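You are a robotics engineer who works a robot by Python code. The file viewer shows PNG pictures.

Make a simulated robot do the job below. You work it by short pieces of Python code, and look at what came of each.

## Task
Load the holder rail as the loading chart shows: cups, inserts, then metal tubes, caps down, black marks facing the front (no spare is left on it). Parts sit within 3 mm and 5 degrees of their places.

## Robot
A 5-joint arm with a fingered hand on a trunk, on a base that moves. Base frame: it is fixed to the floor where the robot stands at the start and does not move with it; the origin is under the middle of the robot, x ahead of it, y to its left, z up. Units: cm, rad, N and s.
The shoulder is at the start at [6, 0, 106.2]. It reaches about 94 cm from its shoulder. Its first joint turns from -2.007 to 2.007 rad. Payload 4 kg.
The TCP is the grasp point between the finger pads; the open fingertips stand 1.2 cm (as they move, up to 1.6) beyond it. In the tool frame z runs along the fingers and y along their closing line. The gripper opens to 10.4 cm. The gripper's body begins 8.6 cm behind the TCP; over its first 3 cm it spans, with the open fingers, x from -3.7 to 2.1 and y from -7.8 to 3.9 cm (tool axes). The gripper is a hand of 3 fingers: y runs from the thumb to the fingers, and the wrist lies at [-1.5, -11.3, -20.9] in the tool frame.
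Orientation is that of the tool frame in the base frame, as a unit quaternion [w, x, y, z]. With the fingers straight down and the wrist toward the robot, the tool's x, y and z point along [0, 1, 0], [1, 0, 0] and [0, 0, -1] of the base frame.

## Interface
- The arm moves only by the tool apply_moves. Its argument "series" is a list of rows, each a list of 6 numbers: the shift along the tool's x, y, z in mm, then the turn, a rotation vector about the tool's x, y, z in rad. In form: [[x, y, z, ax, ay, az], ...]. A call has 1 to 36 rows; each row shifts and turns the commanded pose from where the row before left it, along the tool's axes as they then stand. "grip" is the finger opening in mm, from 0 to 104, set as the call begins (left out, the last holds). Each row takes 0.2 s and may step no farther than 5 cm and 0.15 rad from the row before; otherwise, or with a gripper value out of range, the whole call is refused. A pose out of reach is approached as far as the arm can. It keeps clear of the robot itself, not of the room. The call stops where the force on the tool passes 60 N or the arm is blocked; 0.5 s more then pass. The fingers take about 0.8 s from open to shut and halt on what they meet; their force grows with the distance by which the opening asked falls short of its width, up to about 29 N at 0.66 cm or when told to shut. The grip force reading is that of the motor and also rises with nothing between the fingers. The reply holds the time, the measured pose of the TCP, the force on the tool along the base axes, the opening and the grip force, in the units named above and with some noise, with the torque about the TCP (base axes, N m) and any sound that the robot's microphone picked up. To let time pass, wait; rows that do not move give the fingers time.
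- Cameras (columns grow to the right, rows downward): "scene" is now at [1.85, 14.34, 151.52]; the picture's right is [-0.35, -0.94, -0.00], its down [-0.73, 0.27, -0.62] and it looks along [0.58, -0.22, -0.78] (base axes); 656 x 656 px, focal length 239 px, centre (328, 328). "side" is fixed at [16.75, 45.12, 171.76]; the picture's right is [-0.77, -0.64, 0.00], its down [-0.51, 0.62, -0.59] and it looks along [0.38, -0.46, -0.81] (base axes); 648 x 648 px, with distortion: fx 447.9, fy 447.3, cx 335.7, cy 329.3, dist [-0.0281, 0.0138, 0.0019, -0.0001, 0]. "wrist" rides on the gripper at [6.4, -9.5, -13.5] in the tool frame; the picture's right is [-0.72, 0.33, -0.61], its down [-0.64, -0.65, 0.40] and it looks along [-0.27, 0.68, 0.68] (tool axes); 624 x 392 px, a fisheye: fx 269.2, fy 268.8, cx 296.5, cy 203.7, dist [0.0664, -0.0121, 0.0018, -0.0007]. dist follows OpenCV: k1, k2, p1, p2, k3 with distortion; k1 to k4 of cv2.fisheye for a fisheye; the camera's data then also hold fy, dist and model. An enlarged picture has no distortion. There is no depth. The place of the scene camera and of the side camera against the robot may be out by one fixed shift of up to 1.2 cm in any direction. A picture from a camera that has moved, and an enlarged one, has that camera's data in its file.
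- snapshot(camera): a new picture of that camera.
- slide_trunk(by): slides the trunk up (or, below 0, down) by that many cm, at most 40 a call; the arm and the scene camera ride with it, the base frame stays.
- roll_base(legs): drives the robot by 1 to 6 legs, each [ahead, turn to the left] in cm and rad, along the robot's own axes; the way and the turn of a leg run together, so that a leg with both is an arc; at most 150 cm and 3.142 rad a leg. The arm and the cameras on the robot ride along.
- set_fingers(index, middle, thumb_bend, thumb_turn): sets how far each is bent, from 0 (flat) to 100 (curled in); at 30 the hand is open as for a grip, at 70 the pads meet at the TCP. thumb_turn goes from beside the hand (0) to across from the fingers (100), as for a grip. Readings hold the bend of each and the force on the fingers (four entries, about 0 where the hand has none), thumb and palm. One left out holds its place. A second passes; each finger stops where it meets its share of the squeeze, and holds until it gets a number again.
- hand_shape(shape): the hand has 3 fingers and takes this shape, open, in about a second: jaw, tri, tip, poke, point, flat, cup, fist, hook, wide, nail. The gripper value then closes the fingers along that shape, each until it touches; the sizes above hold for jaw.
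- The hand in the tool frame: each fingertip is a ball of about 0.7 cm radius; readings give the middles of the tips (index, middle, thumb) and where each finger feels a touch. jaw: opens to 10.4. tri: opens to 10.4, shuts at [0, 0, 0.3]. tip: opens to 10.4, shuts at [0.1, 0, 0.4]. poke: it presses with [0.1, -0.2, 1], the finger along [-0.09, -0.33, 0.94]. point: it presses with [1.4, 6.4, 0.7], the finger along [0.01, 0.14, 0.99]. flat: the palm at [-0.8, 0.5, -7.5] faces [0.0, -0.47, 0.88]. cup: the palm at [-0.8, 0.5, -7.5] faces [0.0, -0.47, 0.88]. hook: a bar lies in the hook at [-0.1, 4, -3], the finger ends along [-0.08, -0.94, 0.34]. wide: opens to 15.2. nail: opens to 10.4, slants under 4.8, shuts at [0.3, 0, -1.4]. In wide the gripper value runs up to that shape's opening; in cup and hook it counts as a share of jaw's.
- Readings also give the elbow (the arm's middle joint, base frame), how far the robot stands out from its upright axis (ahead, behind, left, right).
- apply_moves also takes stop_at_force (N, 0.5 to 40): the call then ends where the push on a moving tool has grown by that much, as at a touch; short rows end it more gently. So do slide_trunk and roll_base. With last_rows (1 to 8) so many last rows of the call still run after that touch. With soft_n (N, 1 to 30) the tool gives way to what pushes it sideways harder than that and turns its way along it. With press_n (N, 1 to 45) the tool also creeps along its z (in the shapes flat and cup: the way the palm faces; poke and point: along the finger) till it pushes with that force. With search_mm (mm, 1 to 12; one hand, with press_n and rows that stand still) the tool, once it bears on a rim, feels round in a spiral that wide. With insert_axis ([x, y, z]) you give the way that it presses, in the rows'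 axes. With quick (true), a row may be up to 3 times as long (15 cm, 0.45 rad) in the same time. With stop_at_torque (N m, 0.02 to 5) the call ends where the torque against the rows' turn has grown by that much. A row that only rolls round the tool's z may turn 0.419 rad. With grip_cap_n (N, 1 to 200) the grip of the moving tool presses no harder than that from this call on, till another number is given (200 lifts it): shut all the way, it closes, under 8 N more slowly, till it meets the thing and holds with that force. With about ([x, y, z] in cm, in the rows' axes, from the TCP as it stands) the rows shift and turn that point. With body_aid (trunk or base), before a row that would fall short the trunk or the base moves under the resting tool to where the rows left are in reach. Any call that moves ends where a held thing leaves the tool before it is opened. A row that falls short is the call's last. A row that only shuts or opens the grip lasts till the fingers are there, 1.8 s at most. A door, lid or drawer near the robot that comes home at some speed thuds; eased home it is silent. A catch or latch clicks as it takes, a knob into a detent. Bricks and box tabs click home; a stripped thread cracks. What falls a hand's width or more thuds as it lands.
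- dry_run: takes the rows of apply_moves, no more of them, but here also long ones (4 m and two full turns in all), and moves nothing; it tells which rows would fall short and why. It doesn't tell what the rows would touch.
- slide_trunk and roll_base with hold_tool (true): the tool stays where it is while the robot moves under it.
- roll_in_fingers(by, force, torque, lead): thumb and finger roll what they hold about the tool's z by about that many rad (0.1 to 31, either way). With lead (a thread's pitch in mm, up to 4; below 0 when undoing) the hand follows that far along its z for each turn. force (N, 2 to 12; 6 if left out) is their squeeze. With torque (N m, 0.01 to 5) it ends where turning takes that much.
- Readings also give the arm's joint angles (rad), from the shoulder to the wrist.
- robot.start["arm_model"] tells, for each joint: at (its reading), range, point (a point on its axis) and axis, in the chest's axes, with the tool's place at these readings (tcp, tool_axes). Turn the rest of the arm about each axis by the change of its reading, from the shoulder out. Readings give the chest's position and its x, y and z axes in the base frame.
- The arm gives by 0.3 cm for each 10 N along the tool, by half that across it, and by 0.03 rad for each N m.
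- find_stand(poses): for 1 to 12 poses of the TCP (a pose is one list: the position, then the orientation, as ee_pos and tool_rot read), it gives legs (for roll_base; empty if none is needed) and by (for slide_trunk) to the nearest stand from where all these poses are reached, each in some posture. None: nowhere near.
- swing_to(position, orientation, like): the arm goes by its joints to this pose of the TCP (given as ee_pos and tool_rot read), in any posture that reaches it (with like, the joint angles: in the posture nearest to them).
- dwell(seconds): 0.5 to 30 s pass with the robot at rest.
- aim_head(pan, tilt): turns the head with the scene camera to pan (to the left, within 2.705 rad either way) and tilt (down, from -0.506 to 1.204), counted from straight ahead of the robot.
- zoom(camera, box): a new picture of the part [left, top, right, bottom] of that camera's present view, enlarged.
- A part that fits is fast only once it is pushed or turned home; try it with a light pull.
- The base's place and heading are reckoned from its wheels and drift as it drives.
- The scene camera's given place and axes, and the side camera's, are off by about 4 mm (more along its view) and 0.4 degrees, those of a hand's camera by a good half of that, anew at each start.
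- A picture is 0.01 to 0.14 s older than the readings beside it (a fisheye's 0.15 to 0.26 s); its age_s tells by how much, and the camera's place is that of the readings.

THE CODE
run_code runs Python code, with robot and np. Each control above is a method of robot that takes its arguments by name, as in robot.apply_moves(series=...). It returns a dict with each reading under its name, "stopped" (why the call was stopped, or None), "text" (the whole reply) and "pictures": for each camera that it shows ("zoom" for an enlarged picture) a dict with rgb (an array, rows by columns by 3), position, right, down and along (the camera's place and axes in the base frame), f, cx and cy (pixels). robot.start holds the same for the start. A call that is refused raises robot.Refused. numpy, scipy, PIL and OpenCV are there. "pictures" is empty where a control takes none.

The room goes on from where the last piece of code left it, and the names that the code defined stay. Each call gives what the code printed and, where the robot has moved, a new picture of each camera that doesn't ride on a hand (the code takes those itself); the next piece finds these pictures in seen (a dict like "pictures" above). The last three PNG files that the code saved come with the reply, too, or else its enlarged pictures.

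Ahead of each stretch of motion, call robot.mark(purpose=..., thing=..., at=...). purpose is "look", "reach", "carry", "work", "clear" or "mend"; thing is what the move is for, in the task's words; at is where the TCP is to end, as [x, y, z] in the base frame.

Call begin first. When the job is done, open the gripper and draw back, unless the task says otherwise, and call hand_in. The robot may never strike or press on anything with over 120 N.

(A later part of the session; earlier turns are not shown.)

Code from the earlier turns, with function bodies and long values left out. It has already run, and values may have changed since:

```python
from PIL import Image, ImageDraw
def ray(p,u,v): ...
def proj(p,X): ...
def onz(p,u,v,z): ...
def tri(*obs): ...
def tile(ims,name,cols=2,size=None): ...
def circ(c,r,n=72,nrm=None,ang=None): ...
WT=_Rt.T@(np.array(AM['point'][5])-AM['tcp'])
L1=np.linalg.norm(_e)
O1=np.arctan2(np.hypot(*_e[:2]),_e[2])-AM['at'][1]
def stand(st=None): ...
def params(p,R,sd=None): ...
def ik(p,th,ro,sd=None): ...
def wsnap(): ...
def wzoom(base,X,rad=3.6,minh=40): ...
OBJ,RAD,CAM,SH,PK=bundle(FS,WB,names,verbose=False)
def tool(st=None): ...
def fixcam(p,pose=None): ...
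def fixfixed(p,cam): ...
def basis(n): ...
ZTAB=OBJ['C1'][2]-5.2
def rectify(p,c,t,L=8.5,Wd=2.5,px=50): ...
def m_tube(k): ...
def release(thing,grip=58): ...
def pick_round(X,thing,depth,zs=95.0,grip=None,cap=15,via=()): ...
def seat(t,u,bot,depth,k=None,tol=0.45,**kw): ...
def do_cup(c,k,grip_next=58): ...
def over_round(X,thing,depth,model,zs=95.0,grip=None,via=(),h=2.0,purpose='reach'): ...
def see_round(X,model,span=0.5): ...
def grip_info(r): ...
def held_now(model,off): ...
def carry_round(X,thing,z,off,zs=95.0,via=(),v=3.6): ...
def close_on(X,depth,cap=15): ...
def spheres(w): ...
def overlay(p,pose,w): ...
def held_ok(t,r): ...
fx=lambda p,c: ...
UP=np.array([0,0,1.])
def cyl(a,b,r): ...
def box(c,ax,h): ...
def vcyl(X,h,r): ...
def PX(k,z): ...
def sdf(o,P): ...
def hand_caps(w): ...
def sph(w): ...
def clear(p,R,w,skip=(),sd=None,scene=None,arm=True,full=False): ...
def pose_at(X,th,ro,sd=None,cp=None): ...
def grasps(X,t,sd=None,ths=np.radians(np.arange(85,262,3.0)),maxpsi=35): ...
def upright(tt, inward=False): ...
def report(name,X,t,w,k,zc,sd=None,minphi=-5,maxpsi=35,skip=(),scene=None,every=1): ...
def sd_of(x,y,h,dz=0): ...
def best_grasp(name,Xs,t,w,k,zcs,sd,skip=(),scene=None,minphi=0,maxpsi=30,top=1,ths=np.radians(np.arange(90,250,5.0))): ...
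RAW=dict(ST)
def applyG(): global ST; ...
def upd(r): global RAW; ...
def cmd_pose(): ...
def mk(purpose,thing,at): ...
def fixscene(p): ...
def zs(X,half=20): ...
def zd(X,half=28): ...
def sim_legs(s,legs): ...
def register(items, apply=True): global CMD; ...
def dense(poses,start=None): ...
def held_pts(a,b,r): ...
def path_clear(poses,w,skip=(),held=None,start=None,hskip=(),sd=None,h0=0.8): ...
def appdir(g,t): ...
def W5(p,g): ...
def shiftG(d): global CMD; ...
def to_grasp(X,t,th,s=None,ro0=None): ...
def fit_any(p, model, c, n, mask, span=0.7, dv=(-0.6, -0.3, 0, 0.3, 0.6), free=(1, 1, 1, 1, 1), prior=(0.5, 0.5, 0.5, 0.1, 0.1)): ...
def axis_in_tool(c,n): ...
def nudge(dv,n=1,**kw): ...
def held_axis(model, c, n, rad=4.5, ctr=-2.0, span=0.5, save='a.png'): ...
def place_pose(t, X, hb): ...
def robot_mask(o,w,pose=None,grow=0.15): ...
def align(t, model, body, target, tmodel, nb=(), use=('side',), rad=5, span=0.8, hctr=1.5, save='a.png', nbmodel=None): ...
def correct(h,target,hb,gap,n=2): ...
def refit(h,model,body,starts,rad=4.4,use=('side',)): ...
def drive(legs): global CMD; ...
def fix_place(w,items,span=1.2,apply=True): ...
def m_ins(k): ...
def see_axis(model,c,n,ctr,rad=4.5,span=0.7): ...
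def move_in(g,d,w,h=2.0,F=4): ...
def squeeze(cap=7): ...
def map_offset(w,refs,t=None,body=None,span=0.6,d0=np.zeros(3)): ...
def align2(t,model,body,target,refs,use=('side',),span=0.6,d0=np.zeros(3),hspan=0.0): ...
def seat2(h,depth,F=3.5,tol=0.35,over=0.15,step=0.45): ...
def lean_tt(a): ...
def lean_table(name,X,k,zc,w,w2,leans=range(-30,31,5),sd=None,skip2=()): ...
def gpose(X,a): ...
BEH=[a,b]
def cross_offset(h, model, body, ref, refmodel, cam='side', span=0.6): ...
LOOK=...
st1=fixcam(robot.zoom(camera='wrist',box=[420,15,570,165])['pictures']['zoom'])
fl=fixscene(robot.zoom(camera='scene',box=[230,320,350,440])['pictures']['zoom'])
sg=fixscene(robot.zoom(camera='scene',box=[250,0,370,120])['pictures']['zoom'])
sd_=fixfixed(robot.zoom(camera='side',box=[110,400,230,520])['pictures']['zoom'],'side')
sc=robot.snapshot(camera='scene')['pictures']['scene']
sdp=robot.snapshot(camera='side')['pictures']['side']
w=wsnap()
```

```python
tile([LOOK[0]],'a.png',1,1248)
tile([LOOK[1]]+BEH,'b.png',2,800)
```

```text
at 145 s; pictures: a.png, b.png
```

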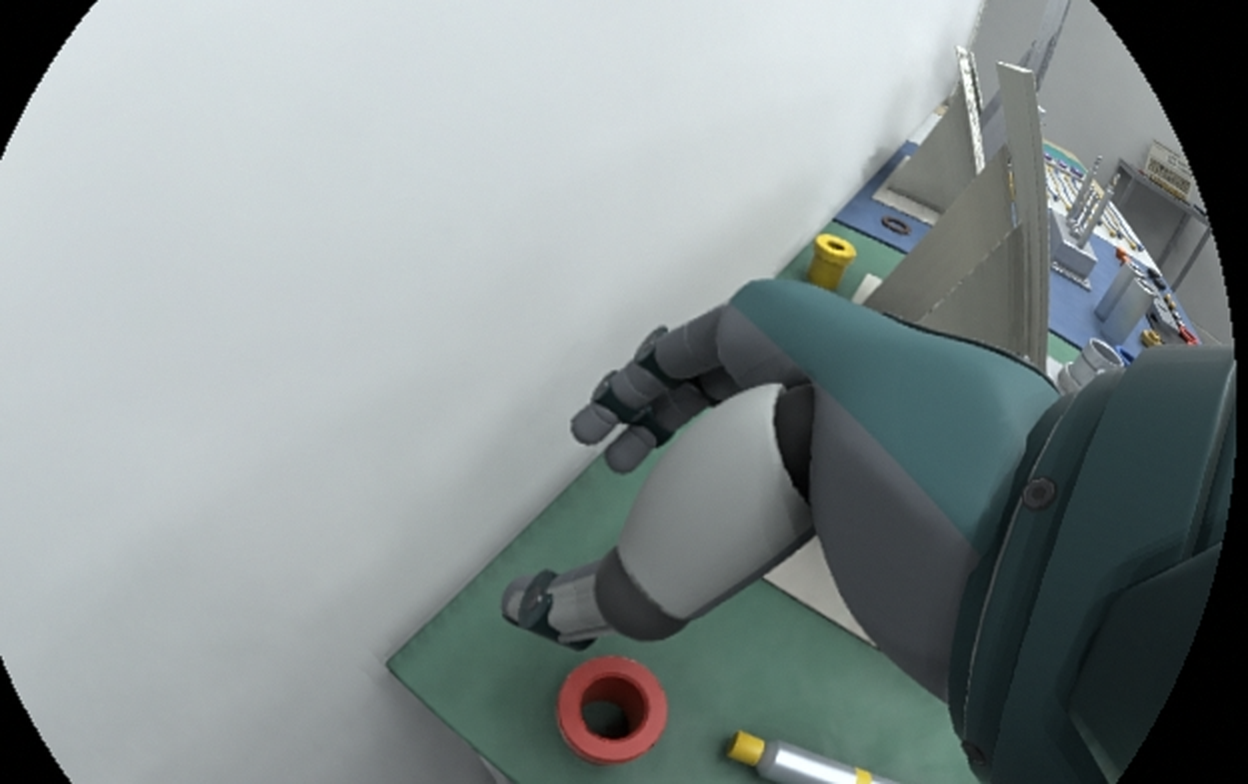

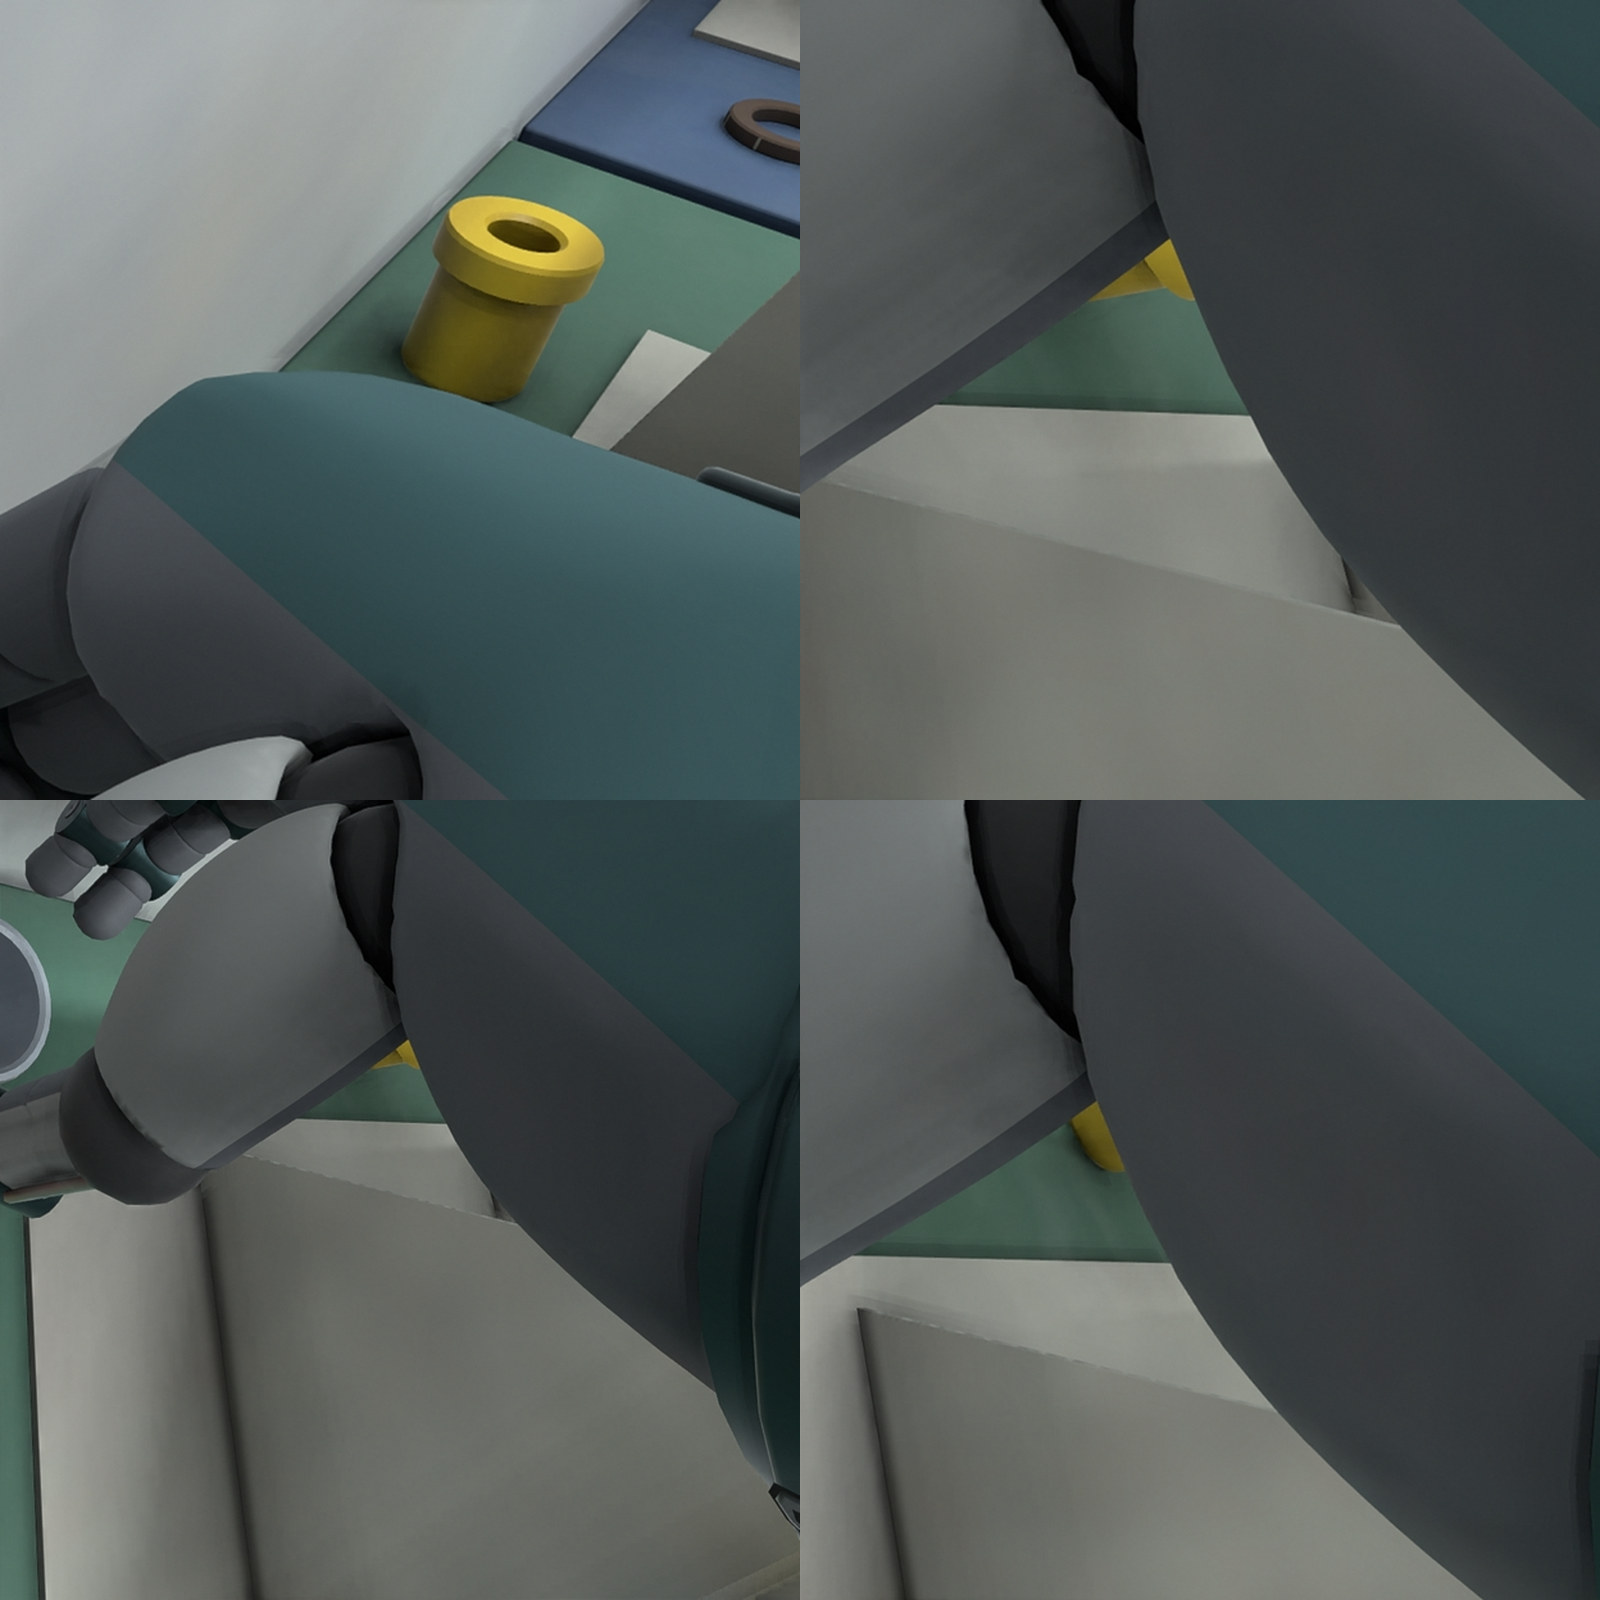

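```python
A_=0.0503;EU=np.array([np.cos(A_),np.sin(A_),0]);EV=np.array([-np.sin(A_),np.cos(A_),0])
def UV(X): X=np.array(X,float);return np.array([X@EU,X@EV,X[2]])
def XY(u,v,z): return u*EU+v*EV+z*UP
for n,p in (('st1',st1),('fl',fl),('sg',sg),('sd_',sd_)): print(n,p['rgb'].shape,UV(p['position']),p['f'])
def big(p,k=2): return np.array(Image.fromarray(p['rgb']).resize((p['rgb'].shape[1]*k,p['rgb'].shape[0]*k),Image.LANCZOS))
# skirting lines: scene
s=656/700
for nm,(a,b) in dict(topback=[(700,657),(1060,290)],topfront=[(700,670),(1066,298)],bottom=[(760,695),(1075,345)]).items():
    for q in (a,b):
        o,d=ray(fl,(q[0]-700)*s,q[1]*s);o=UV(o);d=UV(d);print('scene',nm,[np.round(o+d*(z-o[2])/d[2],1) for z in (0,8,10)])
s=648/700
for nm,(a,b) in dict(topback=[(700,1350),(1085,965)],topfront=[(700,1367),(1097,980)],bottom=[(780,1390),(1135,1035)]).items():
    for q in (a,b):
        o,d=ray(sd_,(q[0]-700)*s,(q[1]-700)*s);o=UV(o);d=UV(d);print('side',nm,[np.round(o+d*(z-o[2])/d[2],1) for z in (0,8,10)])
Image.fromarray(big(st1)).save('a.png')
b=fixscene(robot.snapshot(camera='scene')['pictures']['scene'])
z1=fixscene(robot.zoom(camera='scene',box=[395,0,535,140])['pictures']['zoom']);Image.fromarray(big(z1)).save('b.png')
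```

```text
st1 (624, 624, 3) [ 94.32  31.   110.12] 313.4
fl (656, 656, 3) [ 40.26  76.44 151.37] 1308.6
sg (656, 656, 3) [ 40.26  76.44 151.37] 1308.6
sd_ (648, 648, 3) [ 18.53  43.69 171.69] 2386.2
scene topback [array([111.1,  79. ,   0. ]), array([107.3,  78.9,   8. ]), array([106.4,  78.9,  10. ])]
scene topback [array([109.3,  25.5,   0. ]), array([105.7,  28.2,   8. ]), array([104.7,  28.8,  10. ])]
scene topfront [array([110.1,  79.9,   0. ]), array([106.4,  79.7,   8. ]), array([105.5,  79.6,  10. ])]
scene topfront [array([108. ,  25.9,   0. ]), array([104.4,  28.5,   8. ]), array([103.5,  29.2,  10. ])]
scene bottom [array([103.3,  77.8,   0. ]), array([99.9, 77.8,  8. ]), array([99.1, 77.8, 10. ])]
scene bottom [array([103. ,  29.9,   0. ]), array([99.7, 32.4,  8. ]), array([98.9, 33. , 10. ])]
side topback [array([110.5,  59. ,   0. ]), array([106.2,  58.3,   8. ]), array([105.2,  58.1,  10. ])]
side topback [array([110.5,  27.3,   0. ]), array([106.2,  28. ,   8. ]), array([105.1,  28.2,  10. ])]
side topfront [array([109.6,  59.7,   0. ]), array([105.4,  58.9,   8. ]), array([104.3,  58.7,  10. ])]
side topfront [array([109. ,  27.5,   0. ]), array([104.8,  28.2,   8. ]), array([103.7,  28.4,  10. ])]
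side bottom [array([104.5,  57.5,   0. ]), array([100.5,  56.9,   8. ]), array([99.5, 56.7, 10. ])]
side bottom [array([103.9,  28.6,   0. ]), array([100. ,  29.3,   8. ]), array([99. , 29.4, 10. ])]
at 145 s; pictures: a.png, b.png
```

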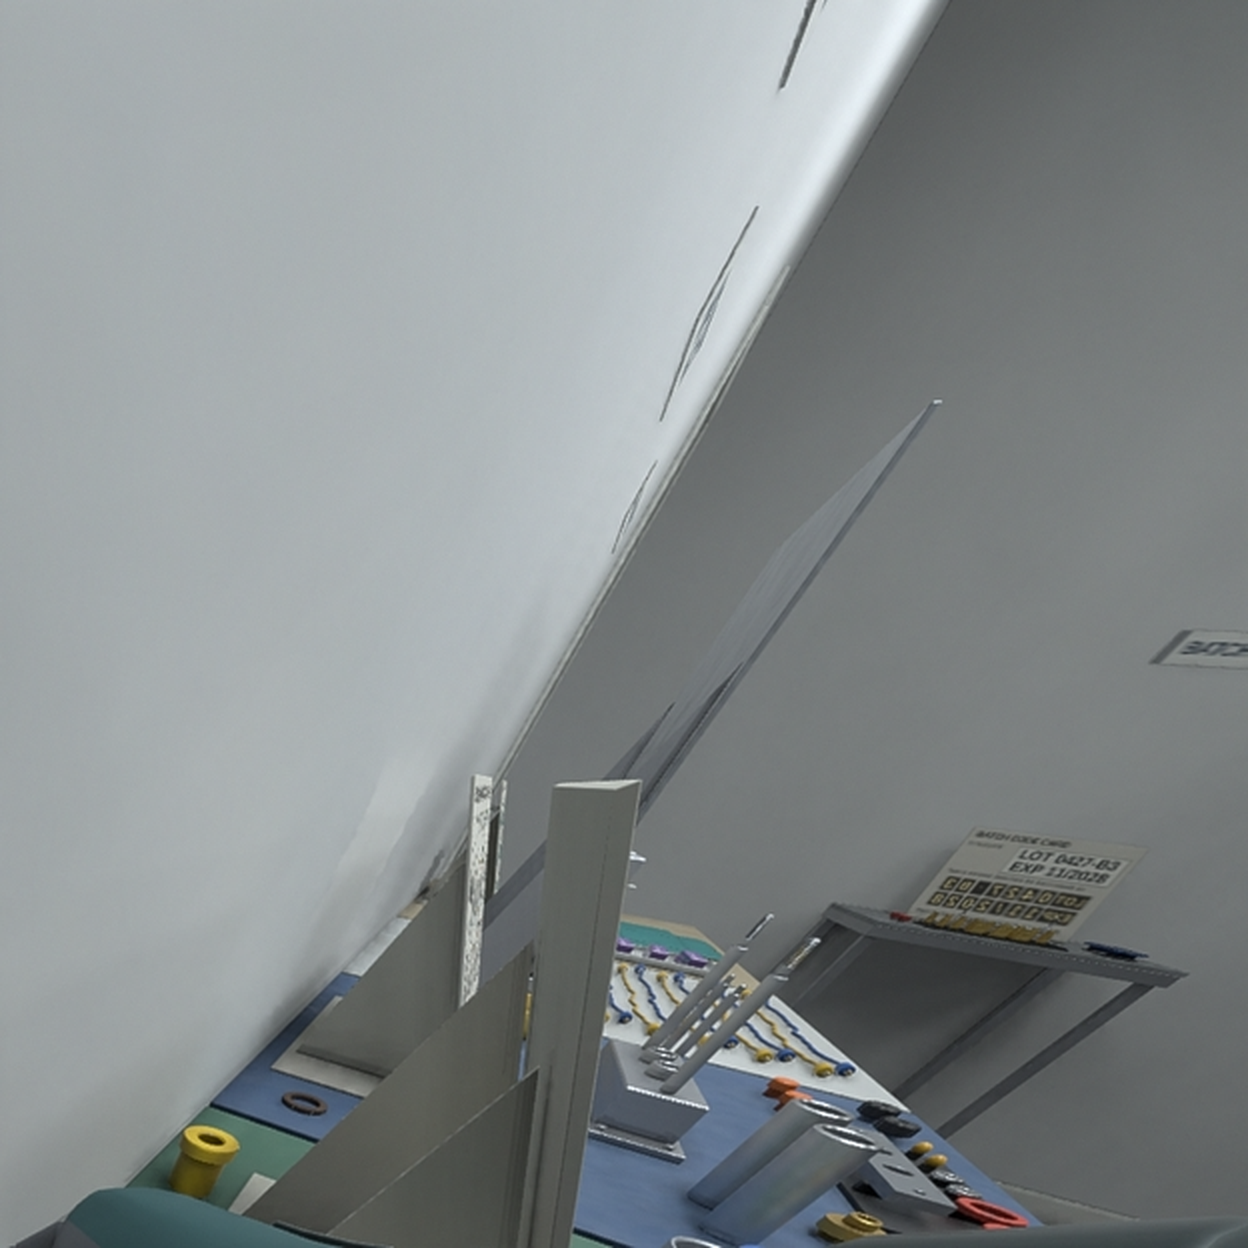

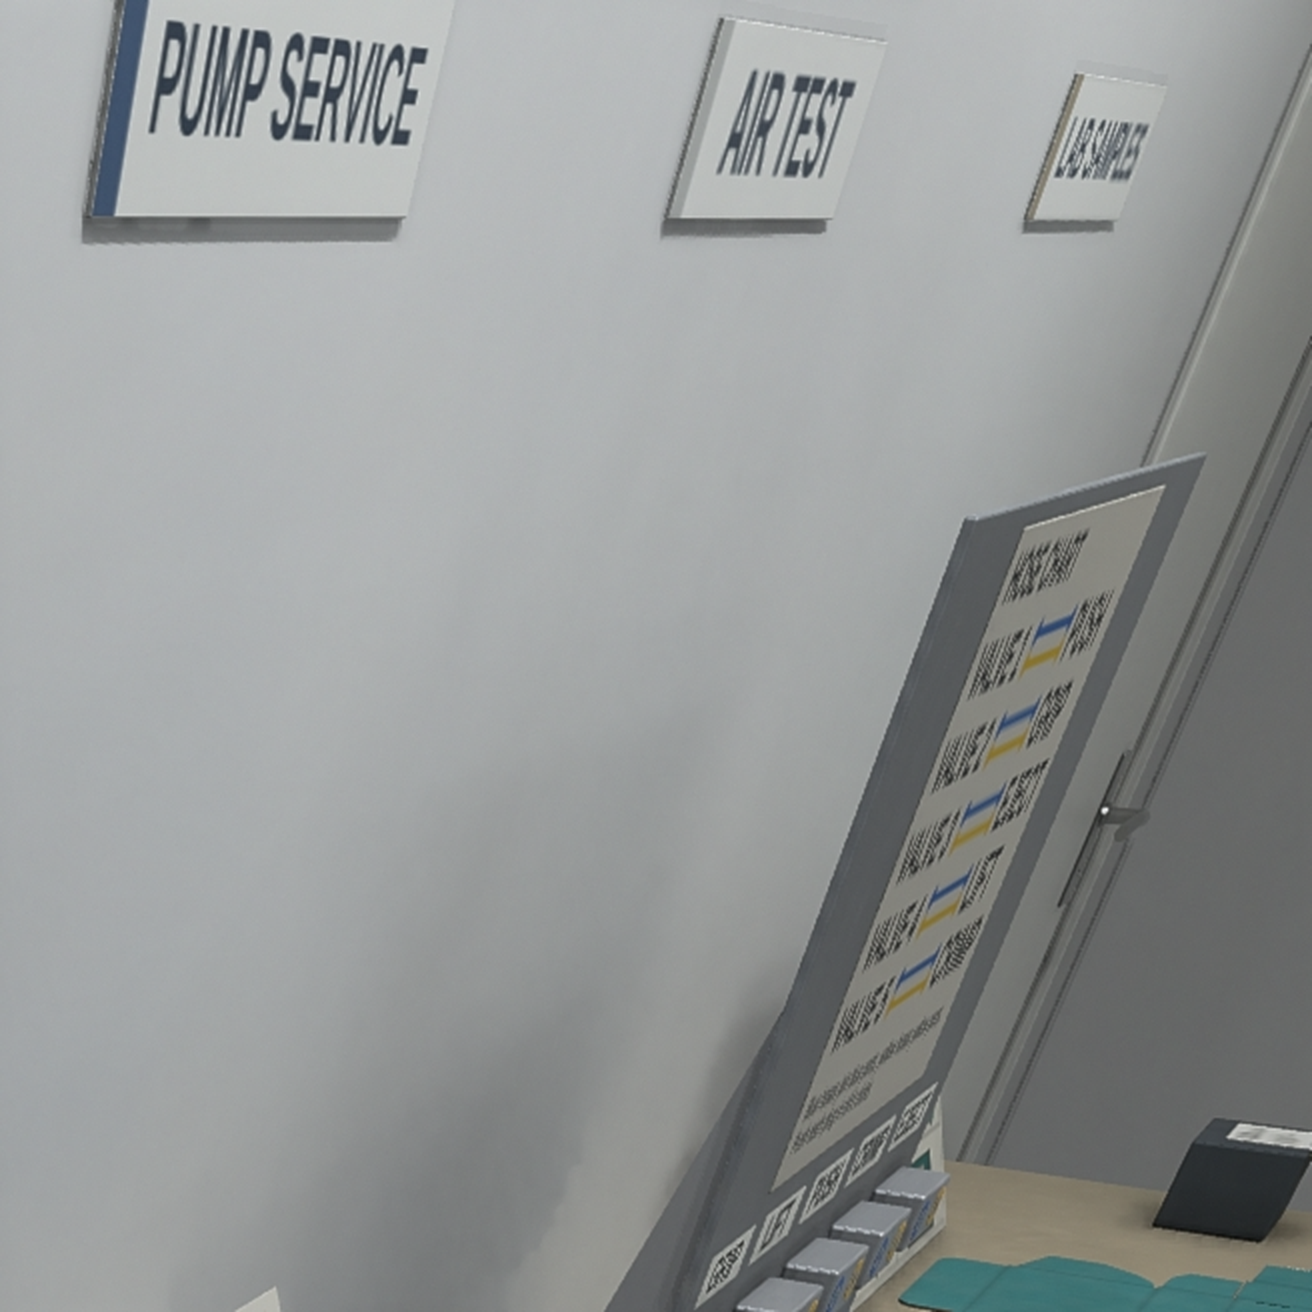

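```python
for a,b in (((88,215),(781,88)),((667,218),(661,420)),((1027,220),(613,553))):
    X,e=tri((z1,a[0]/2,a[1]/2),(st1,b[0]/2,b[1]/2));print(UV(X),e)
def onv(p,x,y,v):
    o,d=ray(p,x,y);o=UV(o);d=UV(d);return o+d*(v-o[1])/d[1]
w=fixcam(wsnap())
q=fixcam(wzoom(w,XY(90,10,104),8));Image.fromarray(big(q)).save('a.png');Q1=q
q=fixcam(wzoom(w,XY(90,-10,95),10));Image.fromarray(big(q)).save('b.png');Q2=q
print(UV([91.75,18.0,110.5]),UV([94.0,-23.8,110.3]),UV([77.3,17.1,84]),UV([79.2,-24.5,84]))
```

```text
[106.09 -73.03 148.05] [5.17, 5.17]
[ 105.39 -150.76  149.37] [3.34, 3.34]
[ 104.85 -244.76  150.15] [2.39, 2.39]
[ 92.54  13.36 110.5 ] [ 92.68 -28.5  110.3 ] [78.06 13.19 84.  ] [ 77.87 -28.45  84.  ]
at 145 s; pictures: a.png, b.png
```

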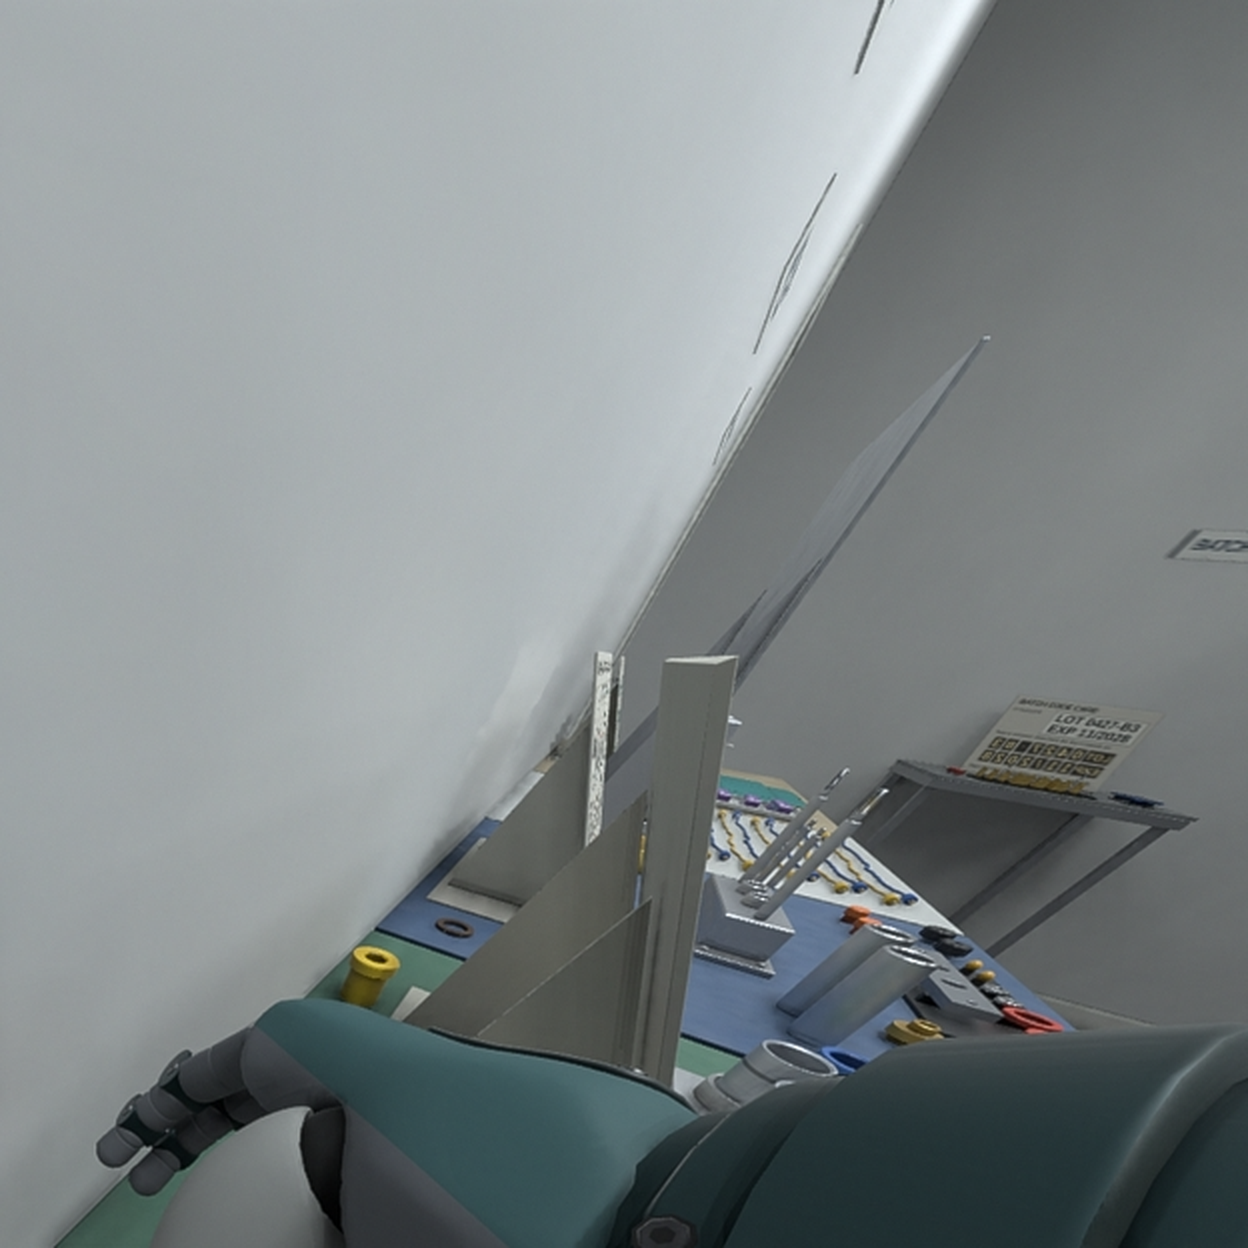

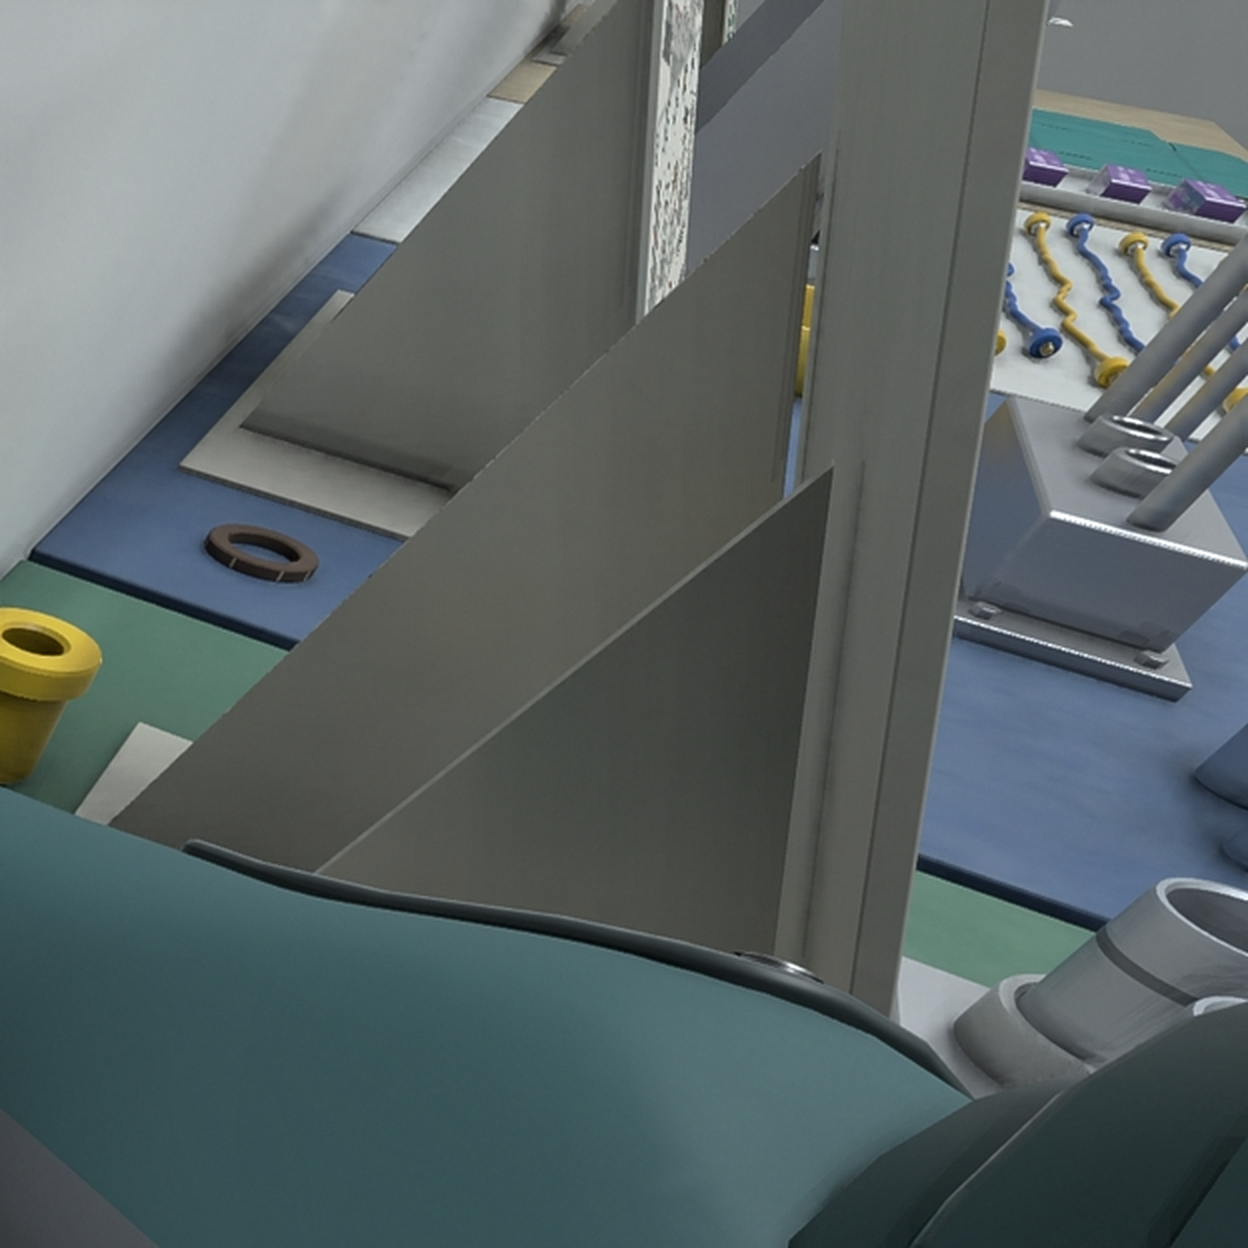

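```python
print('near strut',onv(Q2,833/2,467/2,5.0),onv(Q2,315/2,873/2,5.0))
print('far strut',onv(Q2,822/2,152/2,-21.2),onv(Q2,110/2,822/2,-21.2))
print('chart near top',onv(Q1,723/2,660/2,13.3),onv(Q1,738/2,656/2,13.3),'far top',onv(Q1,666/2,660/2,-28.5))
print('chart near low',onv(Q2,850/2,980/2,13.3),onv(Q2,893/2,1010/2,13.3))
print('plate corner',UV(onz(Q2,139/2,723/2,ZTAB+0.2)),'table corner',UV(onz(Q2,22/2,560/2,ZTAB)))
print({k:v for k,v in RAW.items() if k not in('text',)})
```

```text
near strut [ 90.1    5.   104.44] [92.18  5.   97.54]
far strut [ 89.94 -21.2  104.33] [ 95.99 -21.2   83.92]
chart near top [ 93.05  13.3  110.25] [ 92.87  13.3  110.33] far top [ 92.91 -28.5  110.25]
chart near low [ 88.69  13.3  102.47] [ 88.27  13.3  102.36]
plate corner [ 97.01 -28.47  84.12] table corner [104.74 -39.66  83.92]
{'stopped': None, 'clock': 145.4, 'ee_pos': [99.69, 29.24, 95.45], 'tool_rot': [-0.056, 0.937, 0.177, 0.295], 'contact_force': [-0.6, -0.7, 0.4], 'ft_torque': [0.0, -0.01, 0.01], 'grip_width': 5.53, 'grip_force': 0.1, 'shape': 'jaw', 'bend': [48.0, 48.0, 49.0, 100.0], 'finger forces': [0.0, 0.0, 0.0, 0.0, 0.0, 0.0], 'fingertips': [[0.58, 3.48, 0.4], [-1.04, 3.47, 0.39], [-0.03, -3.44, 0.29]], 'joint angles': [0.031, 0.752, 0.0, 1.412, 0.0, 0.12, 0.862], 'elbow': [56.16, 51.22, 128.41], 'trunk travel left (down, up)': [-57.5, 41.5], 'robot x, y, heading': [29.19, 67.73, -0.516], 'stands out': [85.0, 28.6, 32.6, 32.6], 'chest position': [28.87, 67.98, 106.22], 'chest axes': [[0.8699, -0.4932, -0.0001], [0.4932, 0.8699, -0.0001], [0.0002, 0.0, 1.0]], 'head pan, tilt': [-0.356, 0.899], 'pictures': {'scene': {'position': array([  1.85,  14.34, 151.52]), 'right': array([-0.35, -0.94, -0.  ]), 'down': array([-0.73,  0.27, -0.62]), 'along': array([ 0.58, -0.22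, -0.78]), 'f': 239.4, 'cx': 328.0, 'cy': 328.0, 'age_s': 0.034, 'rgb': array([[[210, 213, 216],
        [211, 213, 215],
        [212, 216, 217],
        ...,
        [204, 207, 209],
        [205, 208, 210],
        [205, 208, 208]],

       [[210, 213, 215],
        [211, 214, 216],
        [210, 213, 215],
        ...,
        [203, 207, 208],
        [205, 208, 209],
        [206, 209, 210]],

       [[208, 212, 214],
        [209, 212, 213],
        [210, 213, 215],
        ...,
        [205, 209, 210],
        [204, 207, 209],
        [205, 207, 209]],

       ...,

       [[ 82,  85,  83],
        [ 83,  85,  85],
        [ 83,  84,  84],
        ...,
        [102, 103, 103],
        [103, 105, 104],
        [105, 106, 104]],

       [[ 83,  86,  84],
        [ 84,  86,  85],
        [ 83,  85,  85],
        ...,
        [104, 104, 105],
        [103, 104, 104],
        [103, 104, 104]],

       [[ 83,  85,  84],
        [ 83,  86,  84],
        [ 83,  85,  84],
        ...,
        [104, 105, 105],
        [103, 104, 104],
        [104, 104, 104]]], dtype=uint8)}, 'wrist': {'position': array([ 32.83, -46.4 , 115.49]), 'right': array([-0.55, -0.57,  0.61]), 'down': array([-0.83,  0.38, -0.41]), 'along': array([ 0.  , -0.73, -0.68]), 'f': 269.2, 'cx': 296.5, 'cy': 203.7, 'fy': 268.8, 'dist': array([ 0.07, -0.01,  0.  , -0.  ]), 'model': 'fisheye', 'age_s': 0.23, 'rgb': array([[[0, 0, 0],
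        [0, 0, 0],
        [0, 0, 0],
        ...,
        [0, 1, 0],
        [0, 0, 0],
        [0, 1, 0]],

       [[0, 0, 0],
        [0, 0, 0],
        [0, 0, 0],
        ...,
        [0, 0, 0],
        [0, 1, 1],
        [0, 1, 0]],

       [[0, 0, 0],
        [1, 1, 0],
        [0, 0, 0],
        ...,
        [0, 0, 0],
        [0, 1, 0],
        [0, 0, 0]],

       ...,

       [[0, 1, 2],
        [0, 1, 1],
        [0, 0, 0],
        ...,
        [0, 0, 0],
        [0, 0, 0],
        [0, 0, 0]],

       [[0, 0, 0],
        [0, 0, 0],
        [0, 0, 0],
        ...,
        [0, 0, 0],
        [0, 1, 0],
        [0, 0, 0]],

       [[0, 2, 1],
        [1, 1, 0],
        [2, 1, 1],
        ...,
        [1, 0, 0],
        [0, 0, 0],
        [0, 0, 0]]], dtype=uint8)}, 'side': {'position': array([ 16.75,  45.12, 171.76]), 'right': array([-0.77, -0.64,  0.  ]), 'down': array([-0.51,  0.62, -0.59]), 'along': array([ 0.38, -0.46, -0.81]), 'f': 447.9, 'cx': 335.7, 'cy': 329.3, 'fy': 447.3, 'dist': array([-0.03,  0.01,  0.  , -0.  ,  0.  ]), 'model': 'radial', 'age_s': 0.03, 'rgb': array([[[ 22,  23,  24],
        [245, 247, 248],
        [230, 234, 234],
        ...,
        [138, 129, 110],
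        [132, 124, 104],
        [139, 131, 112]],

       [[ 22,  23,  24],
        [246, 248, 249],
        [231, 234, 235],
        ...,
        [151, 142, 121],
        [150, 141, 120],
        [157, 148, 128]],

       [[ 23,  24,  24],
        [247, 250, 250],
        [230, 234, 234],
        ...,
        [167, 156, 134],
        [167, 156, 134],
        [171, 161, 139]],

       ...,

       [[106, 105, 103],
        [101, 101,  98],
        [ 97,  97,  94],
        ...,
        [128, 130, 129],
        [129, 131, 129],
        [130, 132, 130]],

       [[ 97,  98,  95],
        [ 91,  92,  89],
        [ 96,  96,  94],
        ...,
        [129, 131, 130],
        [128, 131, 129],
        [130, 132, 130]],

       [[ 92,  94,  90],
        [ 93,  94,  92],
        [101, 101,  99],
        ...,
        [129, 131, 129],
        [131, 133, 131],
        [131, 132, 130]]], dtype=uint8)}}, 'arm_model': {'at': [1.19538, 0.43249, 0.0, 1.60378, 0.0, 0.45937, 0.00384], 'range': [[-1.95477, 1.95477], [-0.31416, 2.70526], [0.0, 0.0], [0.03491, 2.56563], [0.0, 0.0], [-2.00713, 2.00713], [-3.00197, 3.00197]], 'point': [[6.0, 0.01, -9.99], [6.0, 0.01, 0.01], [7.56, -3.96, 9.25], [12.46, -16.38, 29.25], [16.79, -27.38, 27.5], [24.69, -47.43, 16.67], [26.24, -51.35, 11.08]], 'axis': [[0.0, -0.0001, -1.0], [0.9304, 0.3666, 0.0], [0.0, 0.0, 0.0], [0.9304, 0.3666, 0.0], [0.0, 0.0, 0.0], [0.9304, 0.3666, 0.0], [0.2206, -0.56, -0.7986]], 'slides': [False, False, False, False, False, False, False], 'tcp': [30.27, -57.43, -4.25], 'tool_axes': [[0.9315, 0.3638, 0.0023], [0.3638, -0.9315, 0.0001], [0.0021, 0.0008, -1.0]]}, "joints allow a turn about the tool's z of": [0.0, 0.0], 'mean force': [0.21, -0.26, 1.3], 'stopped in row 6': "the force on the tool changed by as much as was asked;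 the commanded pose now lies on the row's line, as far along as the tool got", 'stopped in row 5': "the force on the tool changed by as much as was asked; the commanded pose now lies on the row's line, as far along as the tool got", 'stopped in row 12': 'the held thing left the tool; the commanded pose is now the measured one', 'stopped in row 4': "the force on the tool changed by as much as was asked; the commanded pose now lies on the row's line, as far along as the tool got"}
at 145 s; pictures: none, as the robot has not moved
```

```python
def arm_pts(p,R,sd=None):
    sh,h=sd or stand();th,ro,_=params(p,R,(sh,h));q=ik(p,th,ro,(sh,h))
    wr=p+R@WT;d=wr-sh;d[2]=0;d/=np.linalg.norm(d);el=sh+L1*(np.sin(q[1]+O1)*d+np.cos(q[1]+O1)*UP)
    a=q[1]+q[3];f=np.sin(a)*d+np.cos(a)*UP;n=-np.cos(a)*d+np.sin(a)*UP
    return sh,el,wr,f,n,np.cross(n,f)
P,R=tool();sh,el,wr,f,n,l=arm_pts(P,R);print(sh,el,wr,f,n,l,(el-wr)@f,(el-wr)@n)
a=zd(wr-2*f,75);b=zd(wr-20*f,95);c=zs(wr-10*f,60)
def ov(p,S,pts=()):
    im=Image.fromarray(p['rgb']).copy();d=ImageDraw.Draw(im)
    for s in S:
        v=s[:3]-p['position'];uv=proj(p,circ(s[:3],s[3],32,v));d.line([tuple(x) for x in np.vstack([uv,uv[:1]])],fill=(255,60,60))
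    return np.array(im)
S=np.array([[*(wr-k*f),4.4] for k in(0,8,16,24,32)]+[[*el,6]]+[[*(P+R@np.array([6.8,-10.4,-14.2])),1.7]])
tile([ov(a,S),ov(b,S),ov(c,S),a],'a.png',2,800)
s0=robot.start['pictures'];tile([s0['scene'],s0['side']],'b.png',2,900)
```

```text
[ 33.42  64.41 106.14] [ 55.33  50.58 128.37] [ 81.97  33.76 111.64] [ 0.7  -0.44 -0.56] [ 0.47 -0.3   0.83] [0.53 0.85 0.  ] -35.46844882221843 -3.737598017188016
at 145 s; pictures: a.png, b.png
```

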